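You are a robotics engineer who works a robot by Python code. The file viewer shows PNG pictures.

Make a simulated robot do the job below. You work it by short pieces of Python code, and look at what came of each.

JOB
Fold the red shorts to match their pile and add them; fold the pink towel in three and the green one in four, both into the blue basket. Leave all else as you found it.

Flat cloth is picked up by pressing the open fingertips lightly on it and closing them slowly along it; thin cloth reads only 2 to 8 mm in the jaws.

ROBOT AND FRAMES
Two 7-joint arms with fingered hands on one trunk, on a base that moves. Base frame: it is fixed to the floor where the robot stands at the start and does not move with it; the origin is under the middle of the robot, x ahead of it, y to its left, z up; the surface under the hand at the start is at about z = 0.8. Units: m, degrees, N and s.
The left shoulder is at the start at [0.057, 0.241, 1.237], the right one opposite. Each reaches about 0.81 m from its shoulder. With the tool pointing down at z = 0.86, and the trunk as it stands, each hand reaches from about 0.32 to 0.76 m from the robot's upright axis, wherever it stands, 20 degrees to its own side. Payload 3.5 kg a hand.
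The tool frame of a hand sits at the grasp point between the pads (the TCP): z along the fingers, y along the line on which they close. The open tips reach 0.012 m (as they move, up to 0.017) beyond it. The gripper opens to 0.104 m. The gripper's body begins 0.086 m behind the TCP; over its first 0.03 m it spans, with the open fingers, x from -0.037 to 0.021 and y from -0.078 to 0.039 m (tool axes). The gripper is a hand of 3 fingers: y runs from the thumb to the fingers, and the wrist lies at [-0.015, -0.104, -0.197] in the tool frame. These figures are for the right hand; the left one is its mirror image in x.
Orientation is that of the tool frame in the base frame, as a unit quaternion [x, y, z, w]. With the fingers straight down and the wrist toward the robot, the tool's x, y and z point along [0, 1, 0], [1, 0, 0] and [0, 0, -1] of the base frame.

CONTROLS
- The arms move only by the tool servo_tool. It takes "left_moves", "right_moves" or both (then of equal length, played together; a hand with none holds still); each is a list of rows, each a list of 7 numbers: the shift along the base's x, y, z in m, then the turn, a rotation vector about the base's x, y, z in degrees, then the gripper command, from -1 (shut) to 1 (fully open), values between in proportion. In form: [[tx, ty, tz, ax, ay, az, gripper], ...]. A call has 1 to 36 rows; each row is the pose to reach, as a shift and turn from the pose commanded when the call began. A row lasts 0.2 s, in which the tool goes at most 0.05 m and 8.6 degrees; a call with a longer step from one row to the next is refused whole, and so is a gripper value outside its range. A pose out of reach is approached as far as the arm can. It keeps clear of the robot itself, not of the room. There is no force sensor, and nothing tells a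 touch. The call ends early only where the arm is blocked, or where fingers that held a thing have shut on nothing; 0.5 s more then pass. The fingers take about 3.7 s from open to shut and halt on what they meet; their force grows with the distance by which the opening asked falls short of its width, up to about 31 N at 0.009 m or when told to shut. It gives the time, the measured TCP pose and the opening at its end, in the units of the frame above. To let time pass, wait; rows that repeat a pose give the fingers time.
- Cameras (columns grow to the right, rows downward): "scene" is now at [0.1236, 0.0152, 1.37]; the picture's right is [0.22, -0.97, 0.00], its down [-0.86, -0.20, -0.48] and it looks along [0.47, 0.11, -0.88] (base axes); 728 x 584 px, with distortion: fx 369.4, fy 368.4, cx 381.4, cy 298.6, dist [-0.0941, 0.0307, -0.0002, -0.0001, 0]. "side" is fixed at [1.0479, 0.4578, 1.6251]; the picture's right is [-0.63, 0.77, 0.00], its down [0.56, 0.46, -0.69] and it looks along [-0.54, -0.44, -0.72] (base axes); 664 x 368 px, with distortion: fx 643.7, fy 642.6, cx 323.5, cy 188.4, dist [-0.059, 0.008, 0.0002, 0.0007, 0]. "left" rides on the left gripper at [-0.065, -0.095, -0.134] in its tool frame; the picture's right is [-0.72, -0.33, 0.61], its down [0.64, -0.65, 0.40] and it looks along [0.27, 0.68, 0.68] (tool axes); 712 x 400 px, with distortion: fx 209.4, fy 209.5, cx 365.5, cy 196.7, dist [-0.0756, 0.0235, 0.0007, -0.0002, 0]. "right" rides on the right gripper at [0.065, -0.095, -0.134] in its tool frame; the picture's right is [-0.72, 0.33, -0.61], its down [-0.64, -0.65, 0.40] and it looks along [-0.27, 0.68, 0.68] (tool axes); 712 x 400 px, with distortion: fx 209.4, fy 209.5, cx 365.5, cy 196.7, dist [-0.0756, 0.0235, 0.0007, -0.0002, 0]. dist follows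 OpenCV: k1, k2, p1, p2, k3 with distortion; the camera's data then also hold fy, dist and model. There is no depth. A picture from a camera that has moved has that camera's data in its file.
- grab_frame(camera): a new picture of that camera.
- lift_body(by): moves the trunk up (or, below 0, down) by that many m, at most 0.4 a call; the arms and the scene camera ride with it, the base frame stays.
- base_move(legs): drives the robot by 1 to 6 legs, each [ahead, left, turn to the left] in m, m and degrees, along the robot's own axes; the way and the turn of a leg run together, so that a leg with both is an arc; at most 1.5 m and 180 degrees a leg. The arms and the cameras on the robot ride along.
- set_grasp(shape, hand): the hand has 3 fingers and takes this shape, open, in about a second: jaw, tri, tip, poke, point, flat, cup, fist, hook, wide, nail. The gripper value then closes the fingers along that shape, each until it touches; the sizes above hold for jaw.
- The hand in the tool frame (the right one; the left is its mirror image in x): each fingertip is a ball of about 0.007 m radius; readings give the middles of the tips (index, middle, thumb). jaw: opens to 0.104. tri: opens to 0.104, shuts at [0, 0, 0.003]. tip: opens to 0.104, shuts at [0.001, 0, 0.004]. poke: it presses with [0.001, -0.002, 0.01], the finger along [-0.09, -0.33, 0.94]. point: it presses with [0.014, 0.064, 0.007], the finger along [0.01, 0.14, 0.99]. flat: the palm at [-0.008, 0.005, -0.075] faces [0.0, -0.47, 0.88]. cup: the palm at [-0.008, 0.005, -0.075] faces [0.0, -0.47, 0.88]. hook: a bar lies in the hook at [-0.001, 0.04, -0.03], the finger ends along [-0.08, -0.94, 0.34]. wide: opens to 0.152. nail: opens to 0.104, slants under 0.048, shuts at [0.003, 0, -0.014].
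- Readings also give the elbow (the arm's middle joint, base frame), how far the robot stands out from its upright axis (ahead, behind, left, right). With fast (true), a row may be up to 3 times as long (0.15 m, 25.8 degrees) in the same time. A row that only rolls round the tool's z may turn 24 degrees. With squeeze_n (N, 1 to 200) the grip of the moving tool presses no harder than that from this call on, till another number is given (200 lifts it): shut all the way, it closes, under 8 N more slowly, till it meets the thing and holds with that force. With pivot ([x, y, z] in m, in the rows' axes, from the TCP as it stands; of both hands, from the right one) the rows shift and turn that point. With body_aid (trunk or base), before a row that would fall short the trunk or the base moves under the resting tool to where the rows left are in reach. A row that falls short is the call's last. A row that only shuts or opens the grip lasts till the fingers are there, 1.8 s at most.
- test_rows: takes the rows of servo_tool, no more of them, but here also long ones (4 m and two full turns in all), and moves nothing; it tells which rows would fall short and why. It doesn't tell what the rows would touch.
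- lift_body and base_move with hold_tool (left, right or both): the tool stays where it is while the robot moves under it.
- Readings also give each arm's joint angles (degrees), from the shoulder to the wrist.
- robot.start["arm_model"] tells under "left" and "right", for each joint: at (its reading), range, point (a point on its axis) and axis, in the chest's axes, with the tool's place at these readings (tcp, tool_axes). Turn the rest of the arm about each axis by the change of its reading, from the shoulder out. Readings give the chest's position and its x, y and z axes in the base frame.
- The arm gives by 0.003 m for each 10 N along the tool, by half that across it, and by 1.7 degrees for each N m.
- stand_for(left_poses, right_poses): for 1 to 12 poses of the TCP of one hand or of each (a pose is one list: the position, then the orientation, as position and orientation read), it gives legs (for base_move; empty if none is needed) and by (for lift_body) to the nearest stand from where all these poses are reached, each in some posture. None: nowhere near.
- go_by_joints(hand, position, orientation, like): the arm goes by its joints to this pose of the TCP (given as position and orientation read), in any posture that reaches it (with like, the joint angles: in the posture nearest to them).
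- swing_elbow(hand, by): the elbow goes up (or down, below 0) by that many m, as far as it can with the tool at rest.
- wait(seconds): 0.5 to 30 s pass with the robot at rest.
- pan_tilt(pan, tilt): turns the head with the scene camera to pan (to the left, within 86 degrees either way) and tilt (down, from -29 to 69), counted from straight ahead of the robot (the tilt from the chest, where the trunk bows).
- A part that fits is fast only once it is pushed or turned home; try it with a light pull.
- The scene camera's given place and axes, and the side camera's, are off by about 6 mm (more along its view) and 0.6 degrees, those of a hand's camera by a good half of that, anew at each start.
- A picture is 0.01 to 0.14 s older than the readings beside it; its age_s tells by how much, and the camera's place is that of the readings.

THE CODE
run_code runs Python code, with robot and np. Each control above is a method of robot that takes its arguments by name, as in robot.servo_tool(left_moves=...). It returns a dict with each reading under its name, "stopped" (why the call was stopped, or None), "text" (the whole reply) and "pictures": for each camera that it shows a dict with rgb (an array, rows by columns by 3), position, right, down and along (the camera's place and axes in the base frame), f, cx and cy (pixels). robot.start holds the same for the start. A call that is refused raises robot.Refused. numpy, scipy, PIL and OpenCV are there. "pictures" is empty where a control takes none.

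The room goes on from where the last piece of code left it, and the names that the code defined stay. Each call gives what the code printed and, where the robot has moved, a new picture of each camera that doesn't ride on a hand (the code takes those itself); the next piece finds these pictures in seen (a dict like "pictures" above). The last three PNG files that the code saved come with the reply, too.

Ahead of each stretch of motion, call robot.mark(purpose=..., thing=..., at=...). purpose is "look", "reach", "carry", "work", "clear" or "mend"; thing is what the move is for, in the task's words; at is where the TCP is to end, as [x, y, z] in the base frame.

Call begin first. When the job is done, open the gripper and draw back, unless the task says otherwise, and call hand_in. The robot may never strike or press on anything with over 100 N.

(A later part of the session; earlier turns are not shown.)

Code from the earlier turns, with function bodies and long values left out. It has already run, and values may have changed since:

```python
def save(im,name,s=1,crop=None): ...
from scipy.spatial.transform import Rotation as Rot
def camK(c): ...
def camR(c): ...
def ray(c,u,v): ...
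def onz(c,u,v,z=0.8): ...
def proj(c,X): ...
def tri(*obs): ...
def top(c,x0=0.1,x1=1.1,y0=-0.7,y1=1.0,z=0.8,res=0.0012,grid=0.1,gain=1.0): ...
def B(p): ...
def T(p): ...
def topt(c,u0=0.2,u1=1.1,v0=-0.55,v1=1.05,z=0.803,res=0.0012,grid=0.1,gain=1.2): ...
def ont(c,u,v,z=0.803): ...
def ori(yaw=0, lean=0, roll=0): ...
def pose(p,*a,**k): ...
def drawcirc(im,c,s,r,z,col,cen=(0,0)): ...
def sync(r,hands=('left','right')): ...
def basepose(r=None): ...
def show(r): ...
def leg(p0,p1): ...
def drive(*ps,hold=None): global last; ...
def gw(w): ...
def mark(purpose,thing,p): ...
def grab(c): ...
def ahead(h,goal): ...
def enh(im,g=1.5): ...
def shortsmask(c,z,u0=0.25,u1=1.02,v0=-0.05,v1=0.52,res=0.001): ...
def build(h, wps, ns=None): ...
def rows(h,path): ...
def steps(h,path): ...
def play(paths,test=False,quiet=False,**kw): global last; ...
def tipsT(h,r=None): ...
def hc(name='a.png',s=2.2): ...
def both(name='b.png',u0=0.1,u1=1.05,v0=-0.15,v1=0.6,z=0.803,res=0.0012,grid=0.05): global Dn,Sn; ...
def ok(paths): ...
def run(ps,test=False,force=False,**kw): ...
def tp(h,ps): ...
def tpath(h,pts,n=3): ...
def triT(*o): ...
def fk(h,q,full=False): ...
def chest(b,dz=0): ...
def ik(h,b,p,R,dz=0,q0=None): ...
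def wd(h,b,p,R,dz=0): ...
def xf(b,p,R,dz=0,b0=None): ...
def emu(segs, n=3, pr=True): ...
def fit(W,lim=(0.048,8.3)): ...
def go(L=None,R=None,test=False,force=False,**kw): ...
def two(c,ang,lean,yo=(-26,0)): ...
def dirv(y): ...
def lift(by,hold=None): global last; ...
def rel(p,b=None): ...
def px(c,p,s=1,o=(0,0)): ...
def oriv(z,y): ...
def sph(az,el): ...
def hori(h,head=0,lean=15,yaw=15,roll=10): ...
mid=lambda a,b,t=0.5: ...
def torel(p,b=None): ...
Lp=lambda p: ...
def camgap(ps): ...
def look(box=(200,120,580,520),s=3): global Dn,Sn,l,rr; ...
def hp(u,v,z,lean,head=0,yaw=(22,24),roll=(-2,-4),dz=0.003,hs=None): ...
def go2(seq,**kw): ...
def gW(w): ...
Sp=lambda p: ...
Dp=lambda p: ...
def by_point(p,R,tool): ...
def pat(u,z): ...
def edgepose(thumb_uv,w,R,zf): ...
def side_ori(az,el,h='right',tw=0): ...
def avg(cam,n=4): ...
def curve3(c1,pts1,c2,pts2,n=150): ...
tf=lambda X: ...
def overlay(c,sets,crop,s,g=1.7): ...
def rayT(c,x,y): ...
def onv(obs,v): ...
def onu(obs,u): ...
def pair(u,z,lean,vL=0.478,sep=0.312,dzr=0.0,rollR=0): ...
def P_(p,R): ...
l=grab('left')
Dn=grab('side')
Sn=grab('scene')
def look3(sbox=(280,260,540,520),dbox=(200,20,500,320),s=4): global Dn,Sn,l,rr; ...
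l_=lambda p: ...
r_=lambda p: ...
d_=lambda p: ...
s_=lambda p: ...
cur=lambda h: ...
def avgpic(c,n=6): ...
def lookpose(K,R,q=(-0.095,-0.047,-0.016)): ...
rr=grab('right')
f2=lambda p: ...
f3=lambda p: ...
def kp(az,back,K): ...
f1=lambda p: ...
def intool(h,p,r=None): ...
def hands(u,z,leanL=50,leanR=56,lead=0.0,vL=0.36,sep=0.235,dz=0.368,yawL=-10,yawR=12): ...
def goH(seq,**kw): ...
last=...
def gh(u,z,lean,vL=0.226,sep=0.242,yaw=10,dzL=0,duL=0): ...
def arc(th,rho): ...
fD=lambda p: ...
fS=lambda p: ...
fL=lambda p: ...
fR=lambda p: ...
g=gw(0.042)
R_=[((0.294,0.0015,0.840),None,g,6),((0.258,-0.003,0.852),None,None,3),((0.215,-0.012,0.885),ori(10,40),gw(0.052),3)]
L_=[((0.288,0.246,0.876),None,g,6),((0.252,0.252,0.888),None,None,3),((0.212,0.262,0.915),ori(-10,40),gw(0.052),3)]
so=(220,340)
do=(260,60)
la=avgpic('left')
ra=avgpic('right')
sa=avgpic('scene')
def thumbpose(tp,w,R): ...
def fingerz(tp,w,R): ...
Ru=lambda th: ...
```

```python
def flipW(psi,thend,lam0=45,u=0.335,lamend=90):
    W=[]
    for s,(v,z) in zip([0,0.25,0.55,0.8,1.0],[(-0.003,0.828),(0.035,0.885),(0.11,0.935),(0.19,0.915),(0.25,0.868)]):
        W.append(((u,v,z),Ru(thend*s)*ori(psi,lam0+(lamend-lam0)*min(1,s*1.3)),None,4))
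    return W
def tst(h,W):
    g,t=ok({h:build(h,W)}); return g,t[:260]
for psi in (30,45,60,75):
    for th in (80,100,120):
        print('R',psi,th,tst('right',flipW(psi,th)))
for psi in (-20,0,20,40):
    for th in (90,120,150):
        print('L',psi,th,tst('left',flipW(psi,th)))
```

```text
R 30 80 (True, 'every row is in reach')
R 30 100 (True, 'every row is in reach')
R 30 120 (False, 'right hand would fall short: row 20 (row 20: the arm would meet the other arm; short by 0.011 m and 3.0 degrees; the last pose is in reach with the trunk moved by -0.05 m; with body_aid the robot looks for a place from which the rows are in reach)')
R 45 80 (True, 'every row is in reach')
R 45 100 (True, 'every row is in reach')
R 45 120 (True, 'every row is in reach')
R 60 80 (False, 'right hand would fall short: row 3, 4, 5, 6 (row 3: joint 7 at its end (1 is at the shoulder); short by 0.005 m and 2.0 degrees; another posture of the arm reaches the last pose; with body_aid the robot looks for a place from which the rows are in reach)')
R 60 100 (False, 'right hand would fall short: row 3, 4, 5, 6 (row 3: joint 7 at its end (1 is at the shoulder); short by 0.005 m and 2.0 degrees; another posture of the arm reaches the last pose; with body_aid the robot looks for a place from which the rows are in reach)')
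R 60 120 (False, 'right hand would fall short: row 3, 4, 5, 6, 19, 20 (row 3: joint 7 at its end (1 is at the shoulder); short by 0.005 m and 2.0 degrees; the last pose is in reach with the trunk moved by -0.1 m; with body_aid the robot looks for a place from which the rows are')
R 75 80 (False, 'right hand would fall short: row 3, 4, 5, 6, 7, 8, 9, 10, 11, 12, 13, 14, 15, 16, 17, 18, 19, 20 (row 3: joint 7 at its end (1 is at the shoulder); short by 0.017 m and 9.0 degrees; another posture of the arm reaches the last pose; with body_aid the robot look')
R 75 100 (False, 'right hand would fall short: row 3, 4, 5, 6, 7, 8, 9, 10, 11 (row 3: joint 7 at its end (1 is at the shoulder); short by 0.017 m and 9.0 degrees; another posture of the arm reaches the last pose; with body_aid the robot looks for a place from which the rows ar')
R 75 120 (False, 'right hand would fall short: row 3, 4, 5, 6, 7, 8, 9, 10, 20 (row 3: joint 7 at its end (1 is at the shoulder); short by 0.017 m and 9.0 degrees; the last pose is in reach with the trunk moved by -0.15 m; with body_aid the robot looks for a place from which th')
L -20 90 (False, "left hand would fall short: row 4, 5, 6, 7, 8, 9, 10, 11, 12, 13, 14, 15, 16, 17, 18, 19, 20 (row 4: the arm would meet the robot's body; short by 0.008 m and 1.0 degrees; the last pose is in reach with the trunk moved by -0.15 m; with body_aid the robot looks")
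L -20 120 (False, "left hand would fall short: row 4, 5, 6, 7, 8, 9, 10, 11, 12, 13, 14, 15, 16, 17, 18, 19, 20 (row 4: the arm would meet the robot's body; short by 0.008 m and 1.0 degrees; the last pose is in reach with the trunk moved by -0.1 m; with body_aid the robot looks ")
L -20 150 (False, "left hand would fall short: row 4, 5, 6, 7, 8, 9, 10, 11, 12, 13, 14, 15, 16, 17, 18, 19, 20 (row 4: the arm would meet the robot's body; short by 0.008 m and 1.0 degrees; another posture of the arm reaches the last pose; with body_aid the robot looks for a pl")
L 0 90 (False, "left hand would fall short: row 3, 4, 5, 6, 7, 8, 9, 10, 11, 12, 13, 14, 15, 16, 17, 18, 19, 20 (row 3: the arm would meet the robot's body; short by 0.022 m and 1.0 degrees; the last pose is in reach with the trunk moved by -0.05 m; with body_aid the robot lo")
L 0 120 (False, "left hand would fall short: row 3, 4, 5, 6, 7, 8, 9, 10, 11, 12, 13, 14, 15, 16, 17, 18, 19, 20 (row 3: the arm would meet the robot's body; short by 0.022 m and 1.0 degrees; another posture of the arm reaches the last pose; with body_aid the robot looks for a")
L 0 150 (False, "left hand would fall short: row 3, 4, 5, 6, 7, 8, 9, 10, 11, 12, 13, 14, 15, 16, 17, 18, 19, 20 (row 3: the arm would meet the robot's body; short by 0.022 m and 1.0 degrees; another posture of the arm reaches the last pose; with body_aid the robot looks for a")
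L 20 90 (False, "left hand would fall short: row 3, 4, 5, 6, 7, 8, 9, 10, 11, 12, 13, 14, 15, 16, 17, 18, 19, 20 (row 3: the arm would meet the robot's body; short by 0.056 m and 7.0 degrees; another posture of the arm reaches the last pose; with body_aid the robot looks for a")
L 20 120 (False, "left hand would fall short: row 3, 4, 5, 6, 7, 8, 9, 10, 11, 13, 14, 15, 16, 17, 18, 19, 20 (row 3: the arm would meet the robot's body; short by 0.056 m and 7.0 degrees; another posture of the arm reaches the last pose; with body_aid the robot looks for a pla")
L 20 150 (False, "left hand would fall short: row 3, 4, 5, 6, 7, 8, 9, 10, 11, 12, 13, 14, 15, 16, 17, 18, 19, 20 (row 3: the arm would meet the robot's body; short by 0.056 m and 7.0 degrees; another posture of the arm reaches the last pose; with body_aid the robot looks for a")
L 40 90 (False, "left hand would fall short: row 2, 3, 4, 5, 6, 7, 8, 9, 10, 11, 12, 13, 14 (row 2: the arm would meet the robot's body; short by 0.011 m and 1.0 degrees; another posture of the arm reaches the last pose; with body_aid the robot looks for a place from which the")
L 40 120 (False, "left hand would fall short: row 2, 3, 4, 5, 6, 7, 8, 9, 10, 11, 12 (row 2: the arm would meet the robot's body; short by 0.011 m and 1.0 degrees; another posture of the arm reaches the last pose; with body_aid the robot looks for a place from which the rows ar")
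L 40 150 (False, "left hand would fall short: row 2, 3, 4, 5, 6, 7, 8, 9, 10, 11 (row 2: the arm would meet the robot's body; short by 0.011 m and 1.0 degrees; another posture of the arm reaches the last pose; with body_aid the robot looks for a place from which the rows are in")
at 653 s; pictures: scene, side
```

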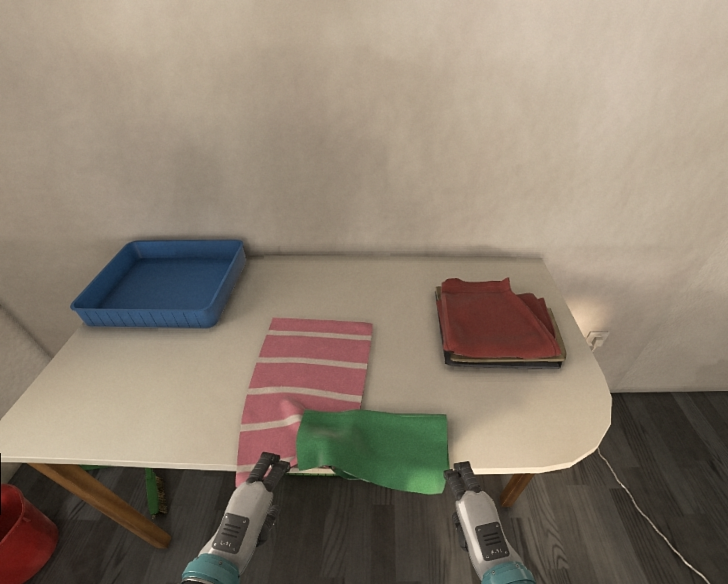

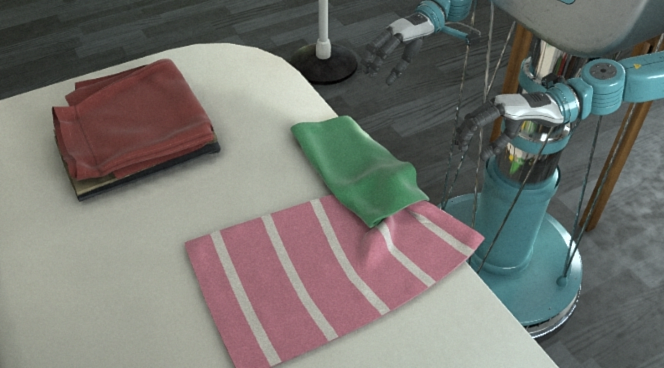

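```python
R1=ori(35,50); w=0.078
pe=thumbpose((0.256,0.011,0.800),0.05,R1)
mark('reach','green towel',pe)
W=[(thumbpose((0.222,-0.016,0.760),0.07,R1),ori(30,49),gw(0.07),5),(thumbpose((0.266,0.011,0.751),w,R1),R1,gw(w),4),(thumbpose((0.261,0.011,0.777),0.066,R1),R1,gw(0.066),3),(pe,R1,gw(0.05),4)]
go(R=W)
print(tipsT('right'))
look3(sbox=(220,340,520,520),dbox=(260,40,500,260),s=4)
```

```text
t 656.3 stopped None base [-0.127  0.112  0.5  ] chest [-0.11   0.107  1.35 ]
  left [0.2122 0.2626 0.9149] w 0.0504 q [-30.8, 17.4, -20.5, 113.9, -85.1, -15.3, 91.3] elb [-0.23  0.43  1.09]
  right [0.2719 0.0219 0.826 ] w 0.0503 q [17.1, 30.0, -76.7, 68.4, -119.1, -44.8, 158.0] elb [-0.01 -0.26  1.08]
[[0.28724269 0.04031102 0.84810507]
 [0.29703644 0.02641553 0.84774718]
 [0.25614465 0.01115247 0.79877657]]
at 656 s; pictures: scene, side, b.png, a.png, c.png
```

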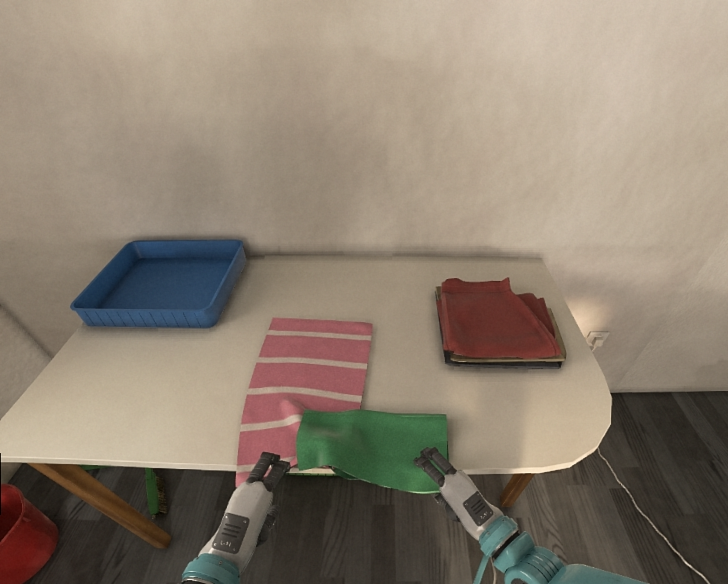

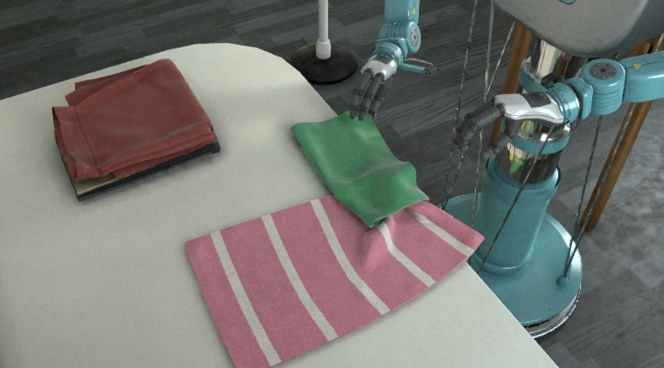

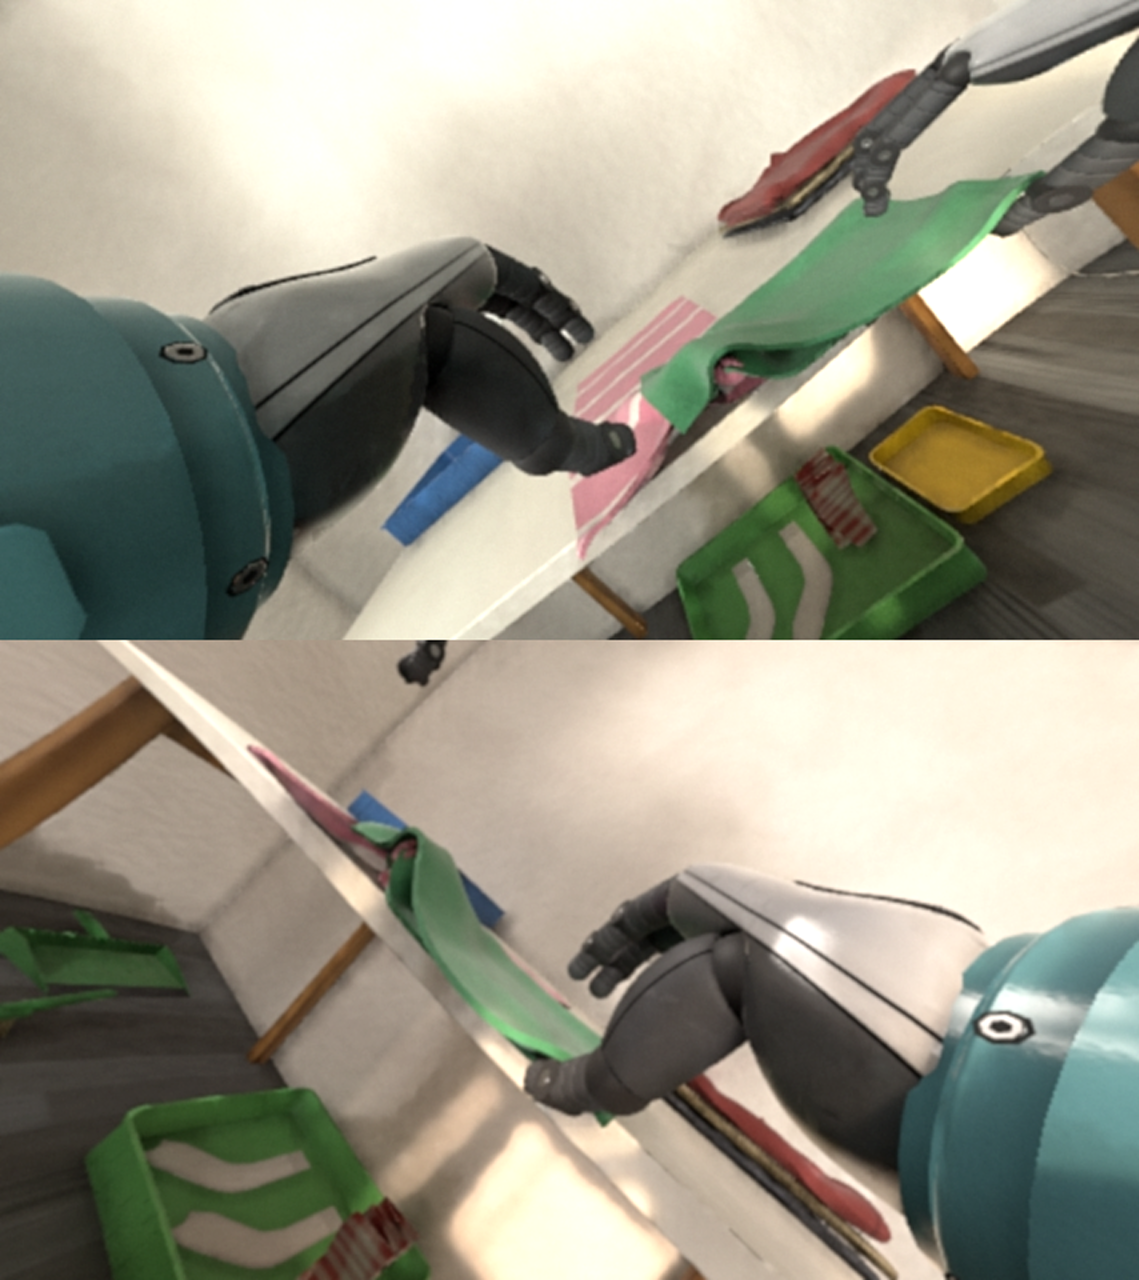

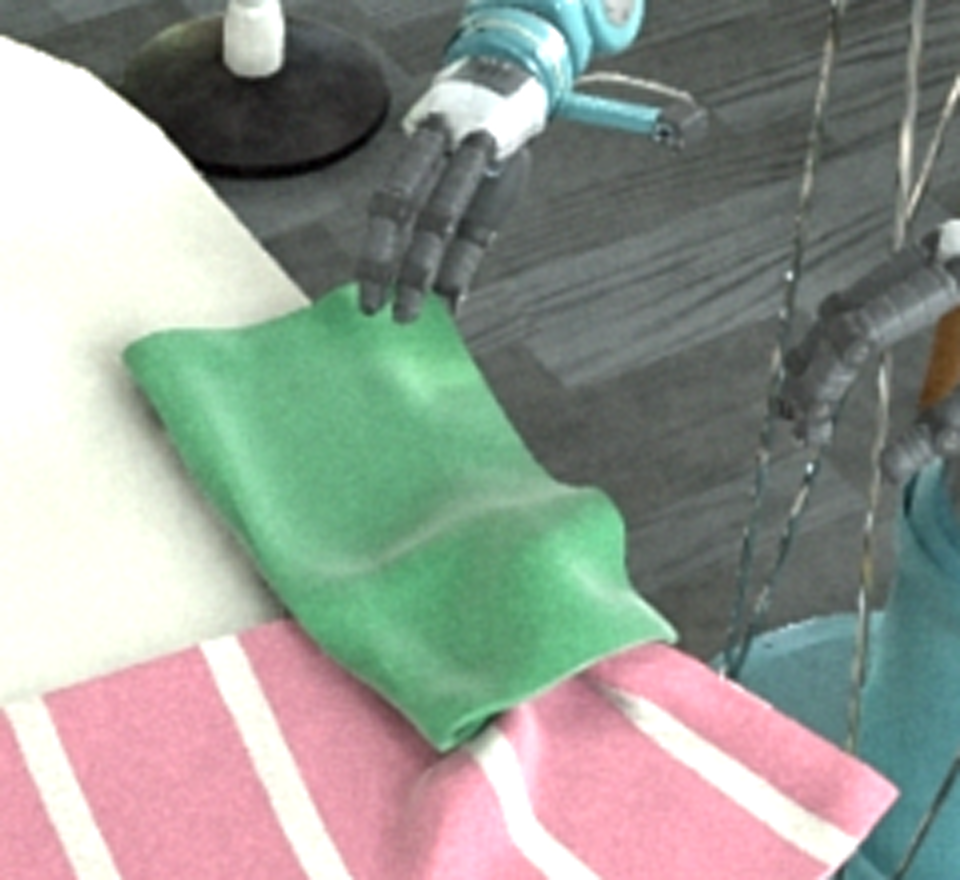

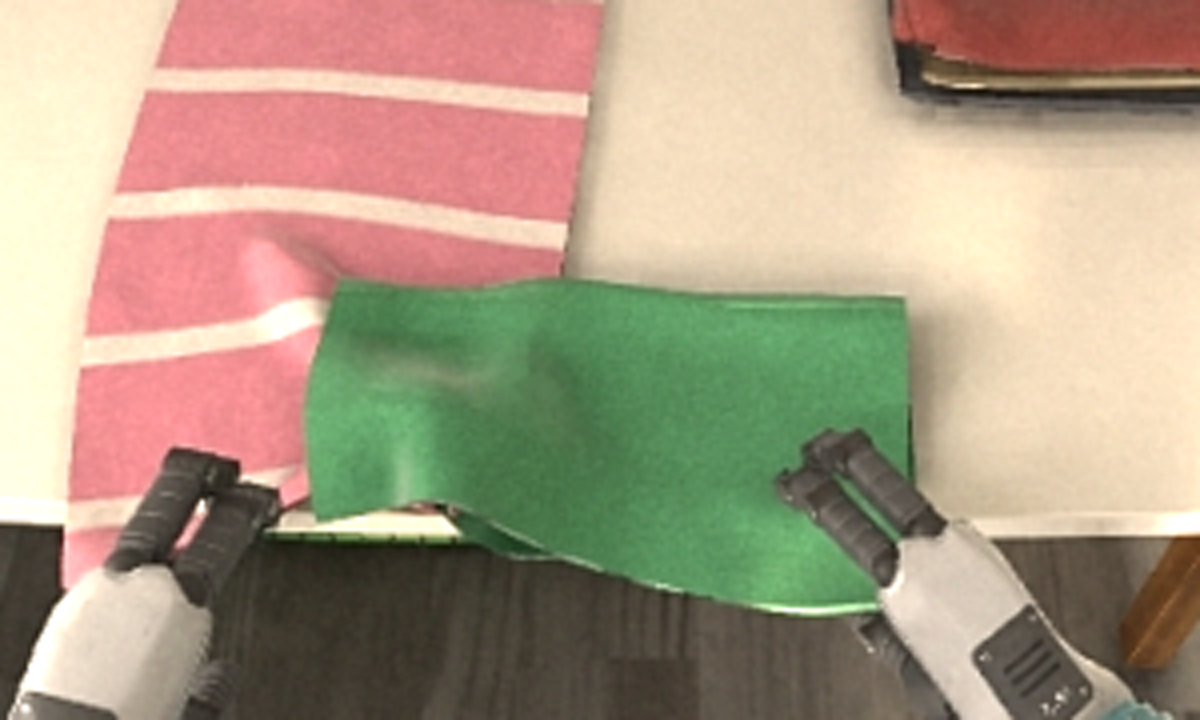

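```python
la=avgpic('left'); ra=avgpic('right')
tp_=tipsT('right')
save(overlay(la,[(tp_,(255,0,0))],(510,70,700,200),6,1.2),'a.png')
save(overlay(ra,[(tp_,(255,0,0))],(240,170,430,320),6,1.2),'b.png')
```

```text
at 656 s; pictures: a.png, b.png
```

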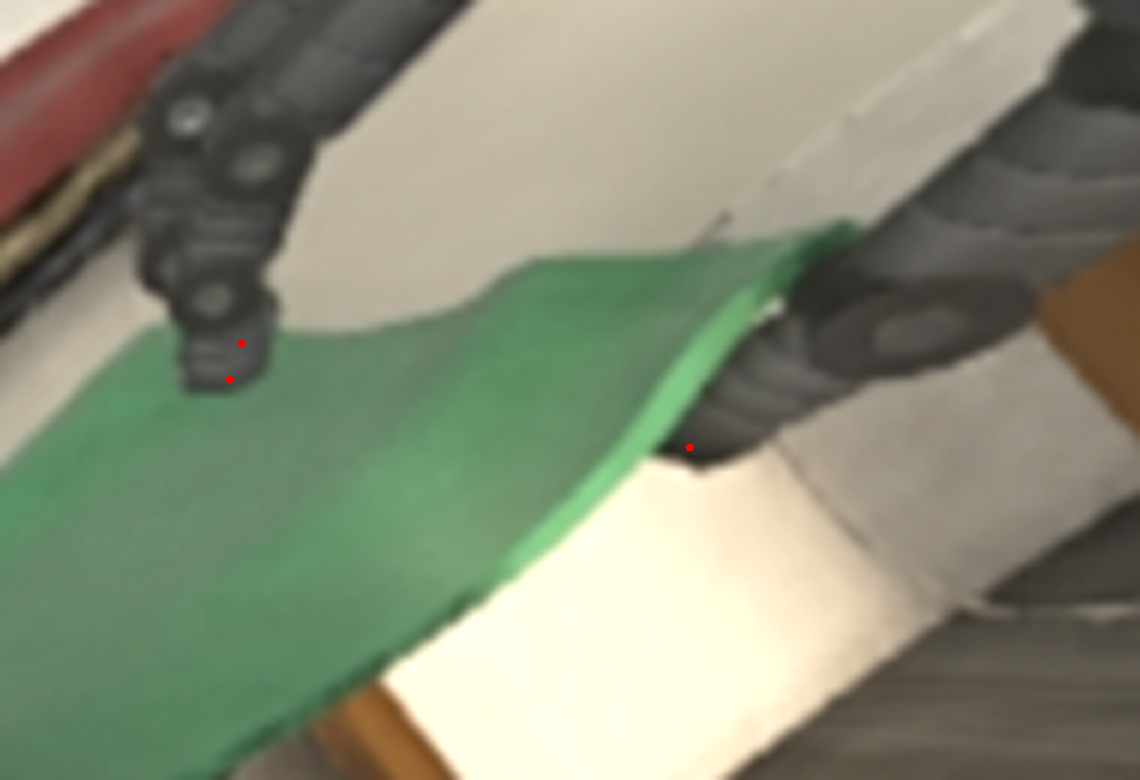

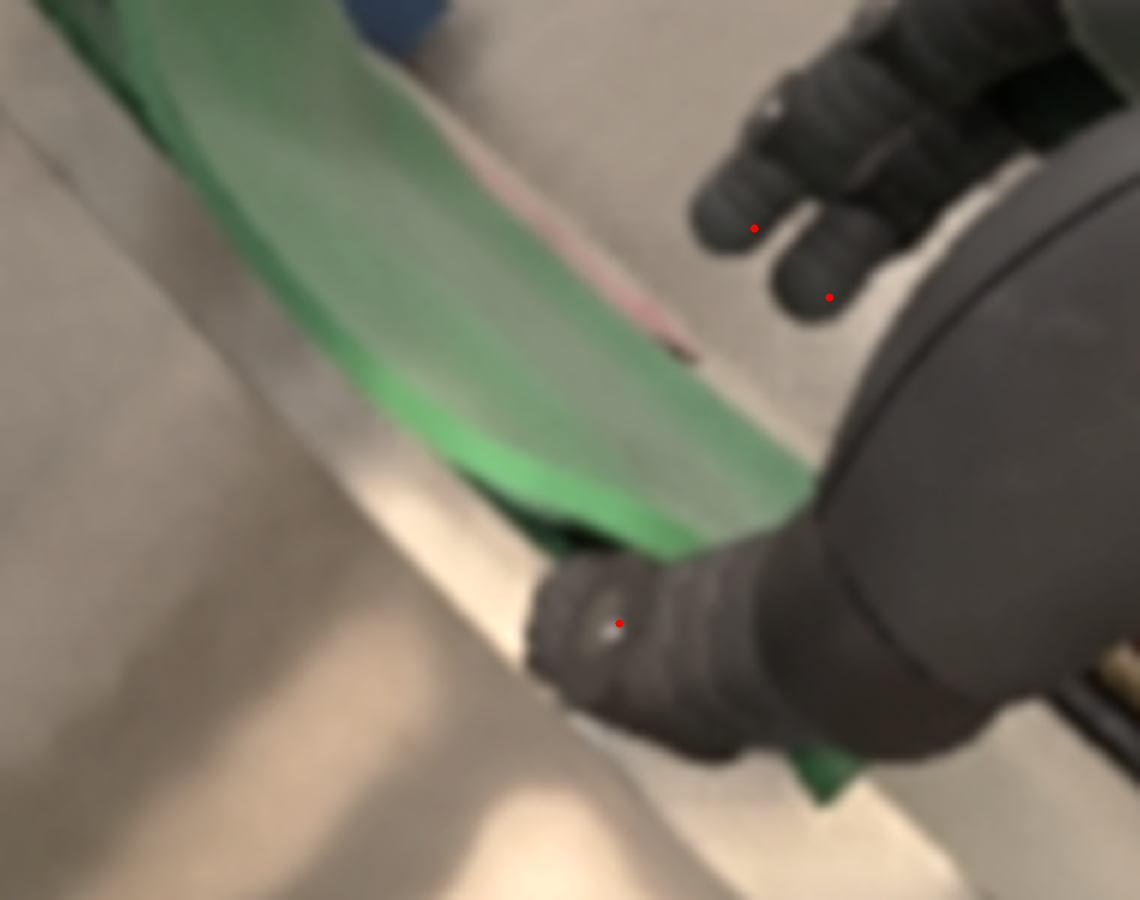

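```python
pe=thumbpose((0.262,0.011,0.820),0.004,R1)
mark('reach','green towel',pe)
go(R=[(thumbpose((0.257,0.011,0.815),0.03,R1),None,gw(0.03),4),(pe,None,gw(0.004),5),(None,None,-1,2)])
print(pe, tipsT('right'))
mark('work','green towel',(0.297,0.006,0.829))
go(R=[((0.288,0.017,0.872),ori(30,44),None,3),((0.340,0.024,0.903),ori(28,36),None,4),((0.318,0.012,0.862),ori(30,44),None,3),((0.297,0.006,0.829),R1,None,4)])
look3(sbox=(220,340,520,520),dbox=(260,40,500,260),s=4)
```

```text
t 659.3 stopped None base [-0.127  0.112  0.5  ] chest [-0.11   0.107  1.35 ]
  left [0.2122 0.2626 0.9149] w 0.0504 q [-30.8, 17.4, -20.5, 113.9, -85.1, -15.3, 91.3] elb [-0.23  0.43  1.09]
  right [0.2658 0.0142 0.8285] w 0.002 q [16.4, 31.8, -76.7, 70.3, -118.9, -45.2, 157.8] elb [-0.02 -0.27  1.09]
[0.26548385 0.01343942 0.82817998] [[0.26986694 0.023942   0.83187682]
 [0.27773662 0.00858474 0.83237984]
 [0.26330987 0.01256313 0.82214357]]
t 662.8 stopped None base [-0.127  0.112  0.5  ] chest [-0.11   0.107  1.349]
  left [0.2121 0.2626 0.915 ] w 0.0504 q [-30.9, 17.4, -20.5, 114.0, -84.9, -15.2, 91.1] elb [-0.23  0.43  1.09]
  right [0.2965 0.0066 0.829 ] w 0.0 q [18.7, 30.0, -74.2, 65.0, -124.1, -43.6, 164.7] elb [-0.   -0.26  1.09]
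at 663 s; pictures: scene, side, b.png, a.png, c.png
```

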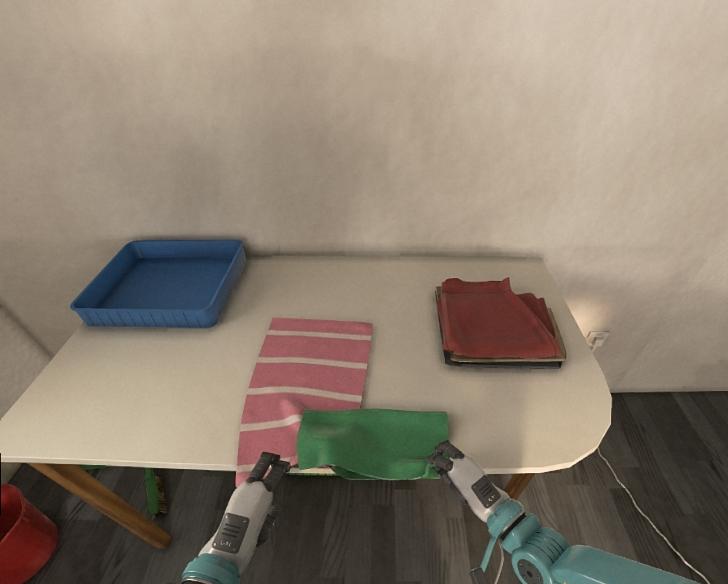

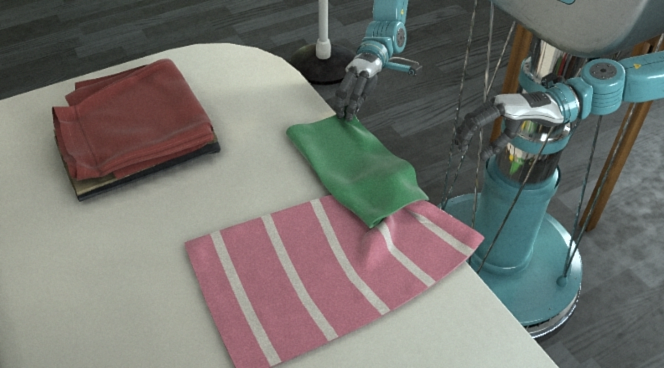

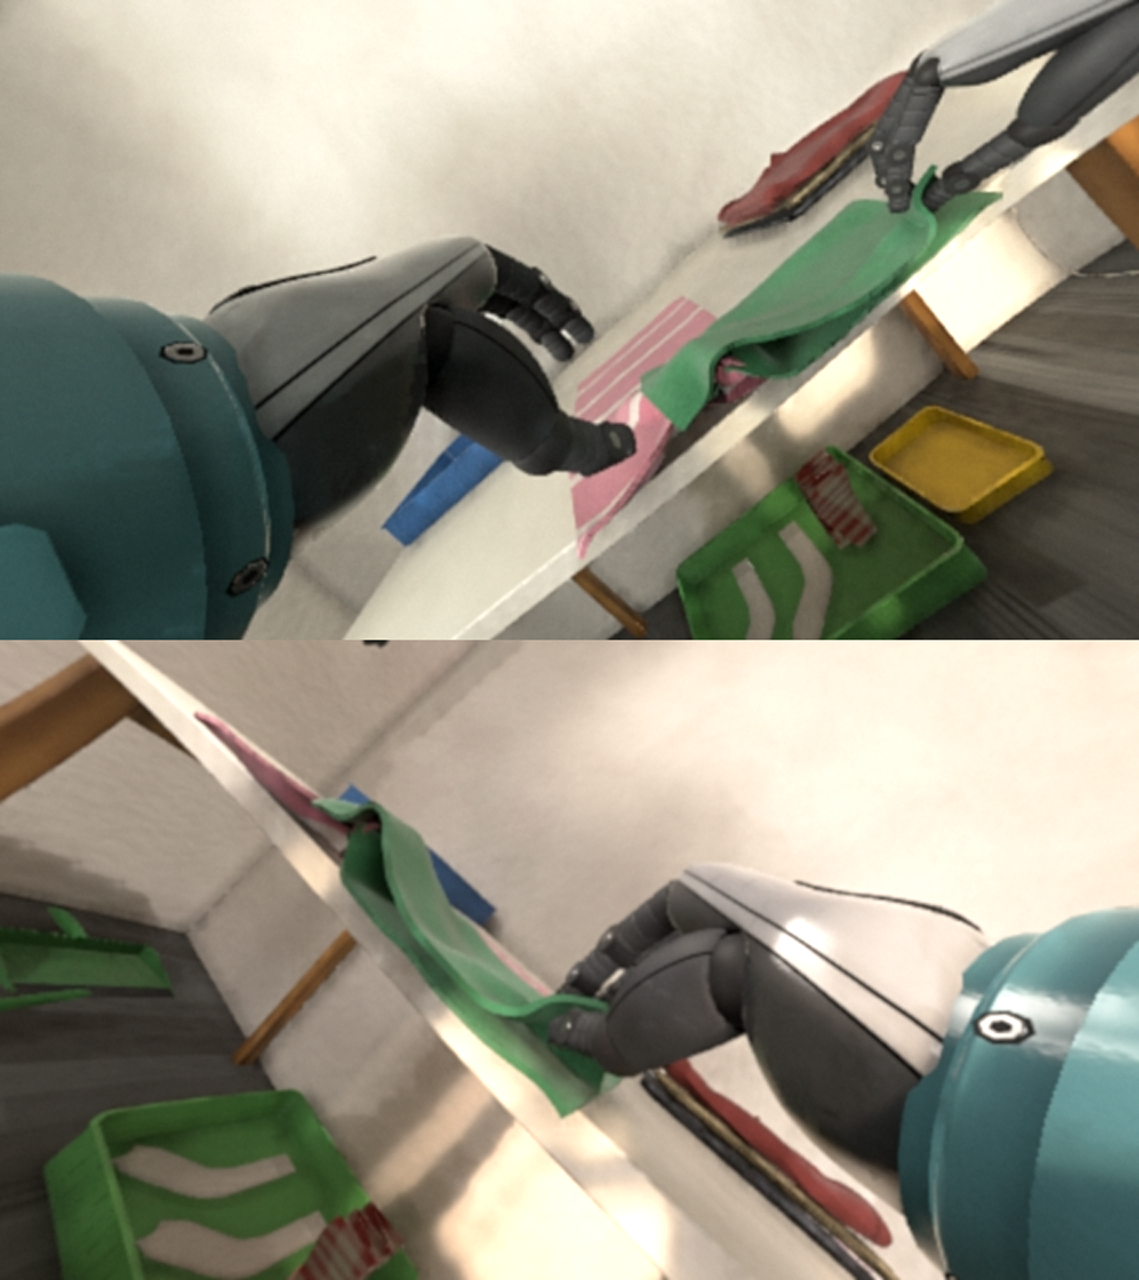

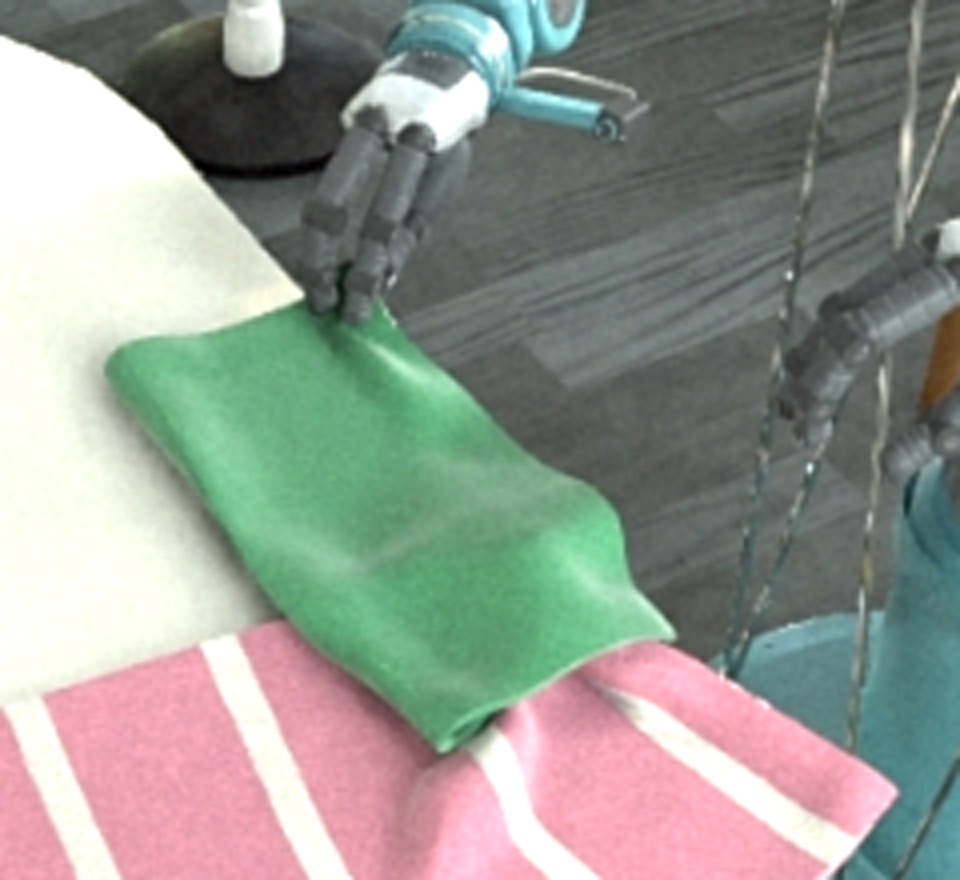

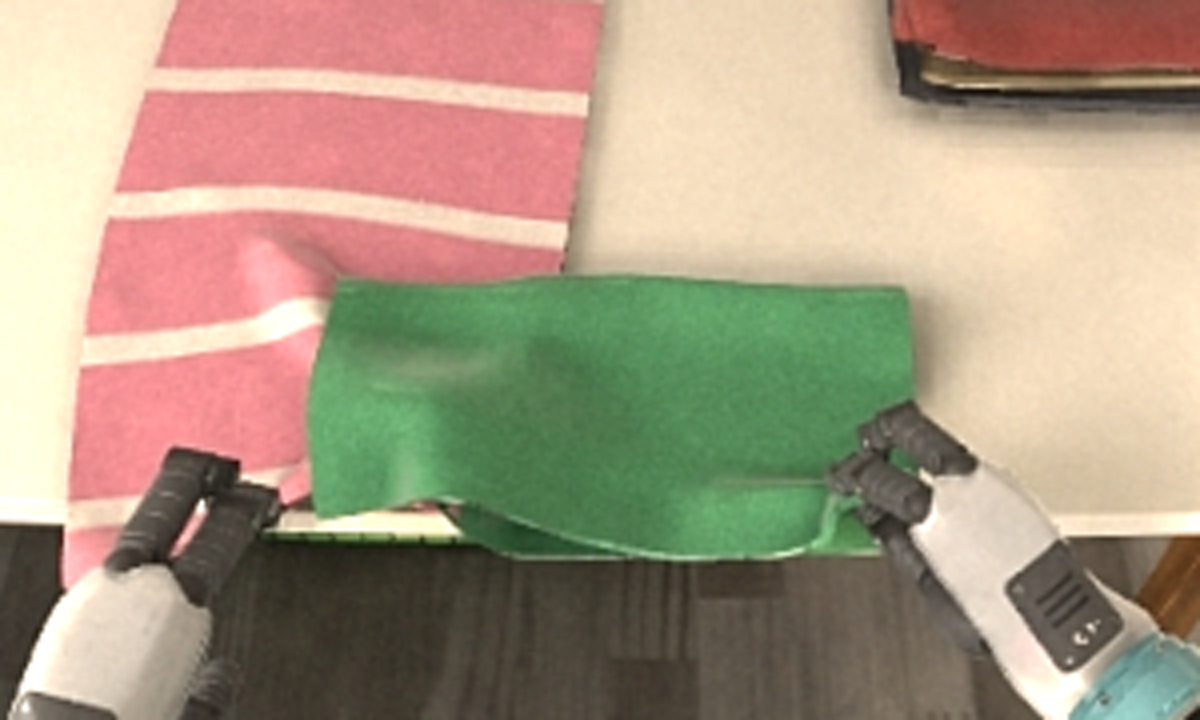

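```python
R1=ori(35,50); R2=ori(36,48)
mark('clear','green towel',thumbpose((0.248,-0.004,0.812),0.05,R1))
go(R=[(thumbpose((0.289,0.003,0.819),0.032,R1),None,gw(0.032),5),(thumbpose((0.247,-0.004,0.812),0.052,R1),None,gw(0.052),4)],quiet=True)
pe=thumbpose((0.281,0.003,0.815),0.05,R2)
mark('reach','green towel',pe)
W=[(thumbpose((0.246,-0.004,0.774),0.066,R1),None,gw(0.066),3),(thumbpose((0.280,0.003,0.771),0.066,R1),None,None,3),(pe,R2,gw(0.05),5)]
go(R=W)
print(tipsT('right'))
look3(sbox=(220,340,520,520),dbox=(260,40,500,260),s=4)
```

```text
t 668.6 stopped None base [-0.127  0.112  0.5  ] chest [-0.11   0.107  1.349]
  left [0.2122 0.2626 0.9149] w 0.0504 q [-30.9, 17.4, -20.5, 114.0, -84.9, -15.2, 91.1] elb [-0.23  0.43  1.09]
  right [0.2975 0.0148 0.8399] w 0.0507 q [19.2, 32.0, -73.8, 71.1, -120.4, -38.5, 160.3] elb [-0.   -0.27  1.09]
[[0.31312447 0.03390562 0.86146919]
 [0.32376717 0.0198824  0.86191888]
 [0.28195435 0.00245092 0.81360955]]
at 669 s; pictures: scene, side, b.png, a.png, c.png
```

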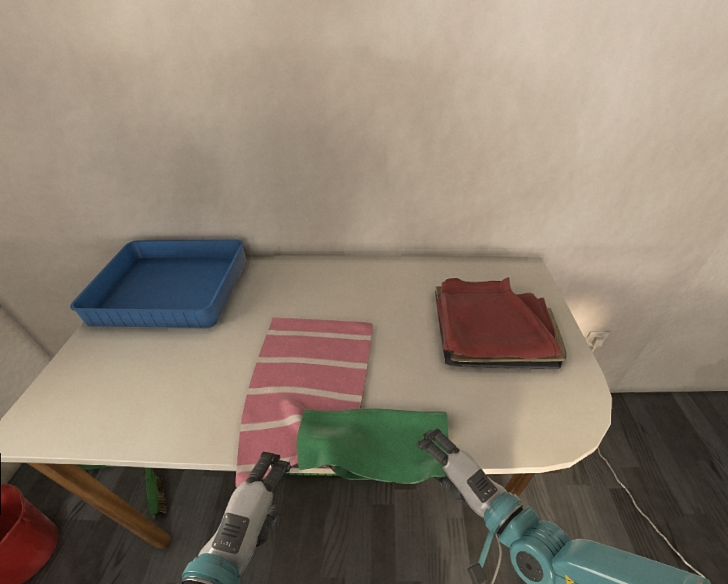

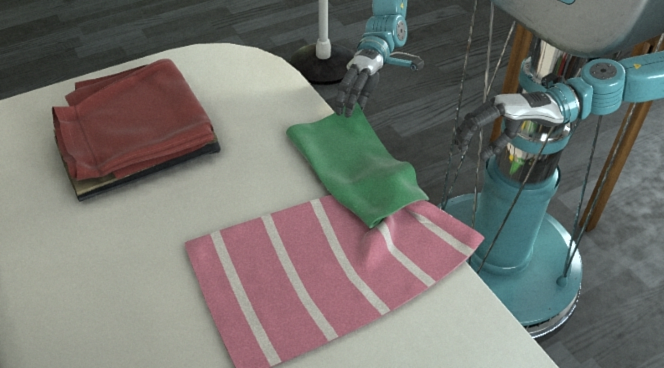

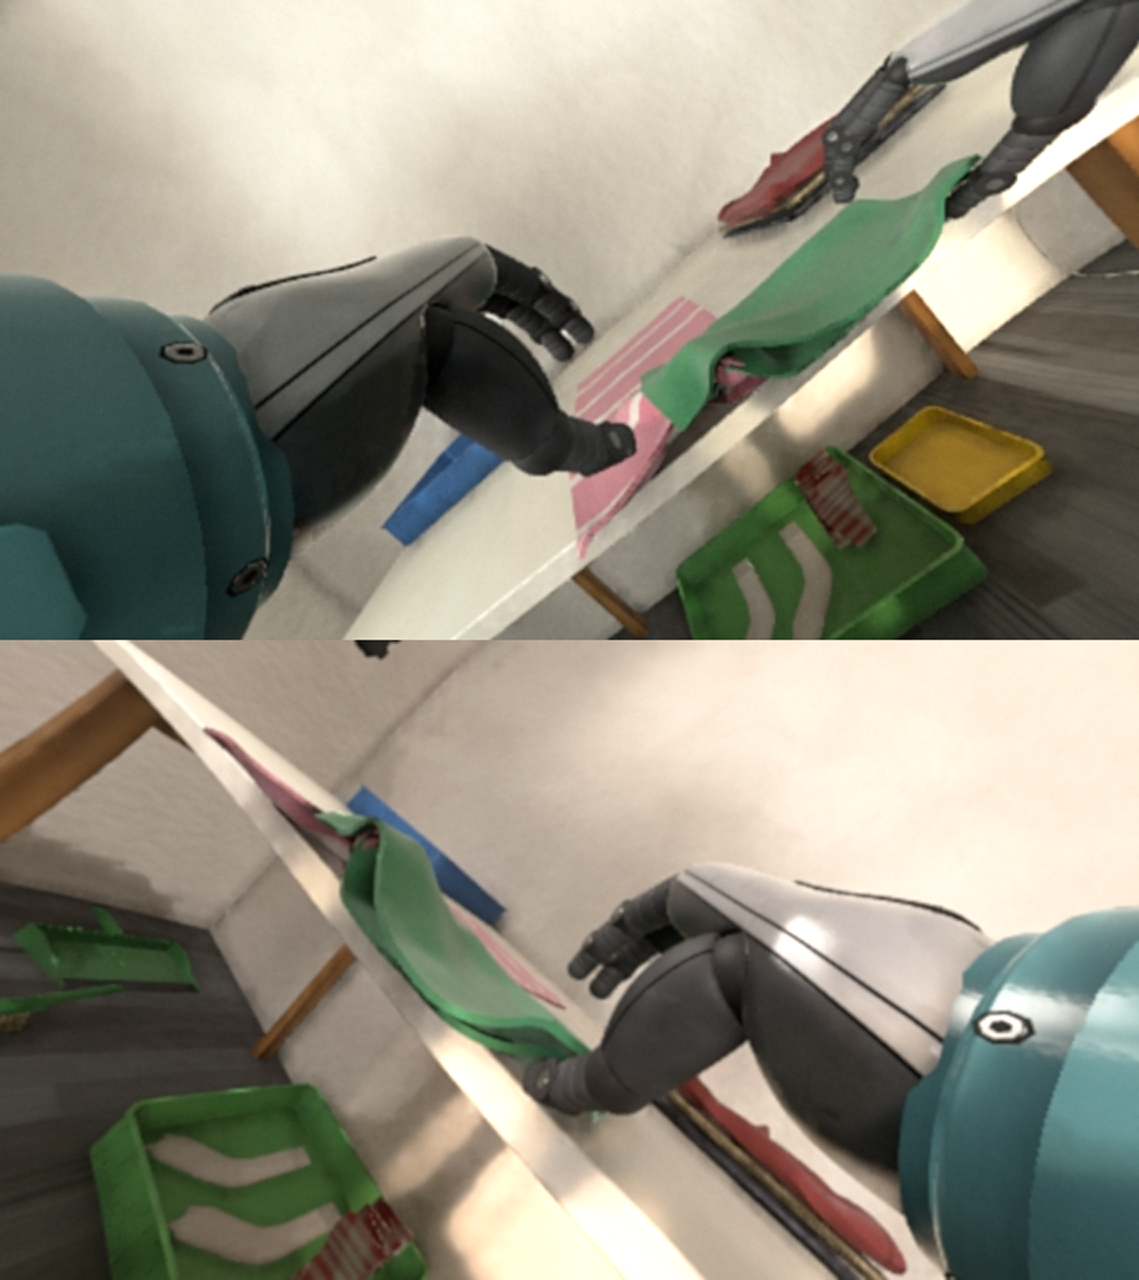

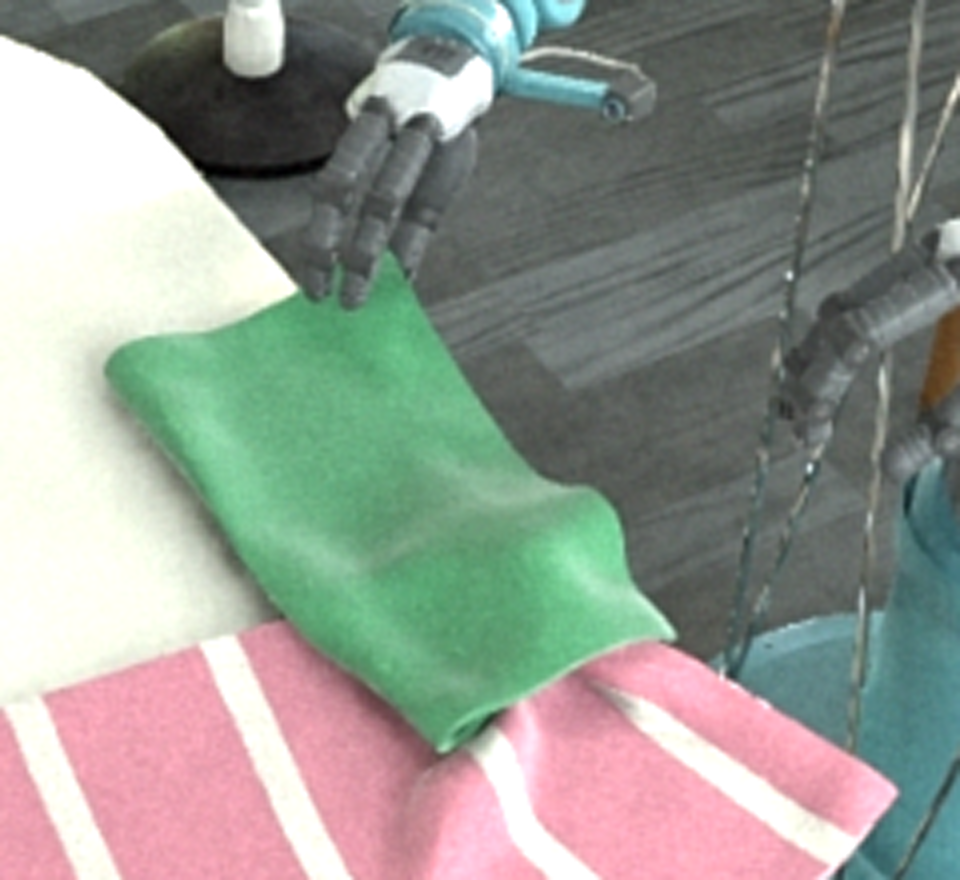

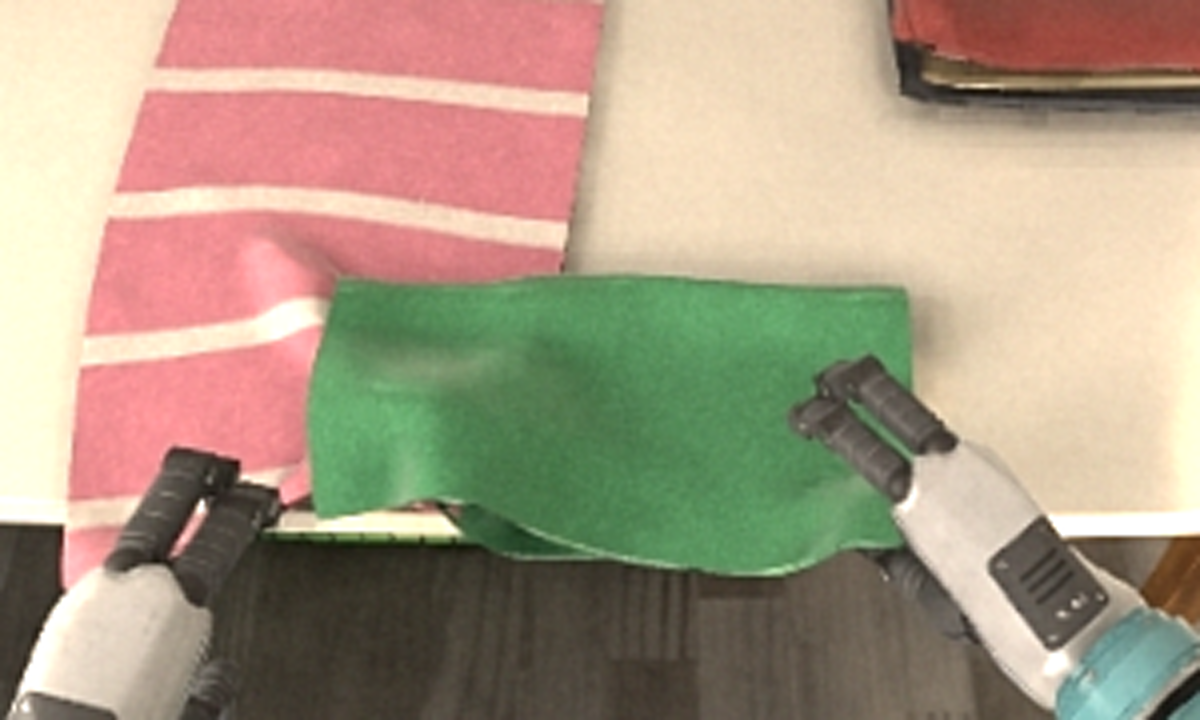

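```python
for psi,lam in [(48,48),(45,48),(42,48),(40,48),(36,48)]:
    R3=ori(psi,lam)
    W=[(thumbpose((0.305,0.001,0.814),0.05,ori((36+psi)/2,lam)),ori((36+psi)/2,lam),None,4),(thumbpose((0.336,-0.001,0.814),0.05,R3),R3,None,5)]
    g,t=tst('right',W); print(psi,lam,g,t[:150])
    if g: break
mark('reach','green towel',W[-1][0])
go(R=W)
print(tipsT('right'))
look3(sbox=(220,340,520,520),dbox=(260,40,500,260),s=4)
```

```text
48 48 False right hand would fall short: row 8, 9 (row 8: joint 7 at its end (1 is at the shoulder); short by 0.007 m and 2.0 degrees; another posture of the arm 
45 48 False right hand would fall short: row 9 (row 9: joint 7 at its end (1 is at the shoulder); short by 0.006 m and 1.0 degrees; another posture of the arm rea
42 48 True every row is in reach
t 671.0 stopped None base [-0.127  0.112  0.5  ] chest [-0.11   0.107  1.349]
  left [0.2121 0.2625 0.9148] w 0.0504 q [-30.8, 17.4, -20.4, 113.9, -84.9, -15.2, 91.1] elb [-0.23  0.43  1.09]
  right [0.3505 0.012  0.839 ] w 0.0507 q [44.0, 26.6, -110.7, 56.1, -102.9, -51.5, 172.5] elb [ 0.09 -0.24  1.13]
[[ 0.36422436  0.03275186  0.86043739]
 [ 0.37628993  0.01993092  0.86084405]
 [ 0.33625694 -0.00192917  0.81282888]]
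at 672 s; pictures: scene, side, b.png, a.png, c.png
```

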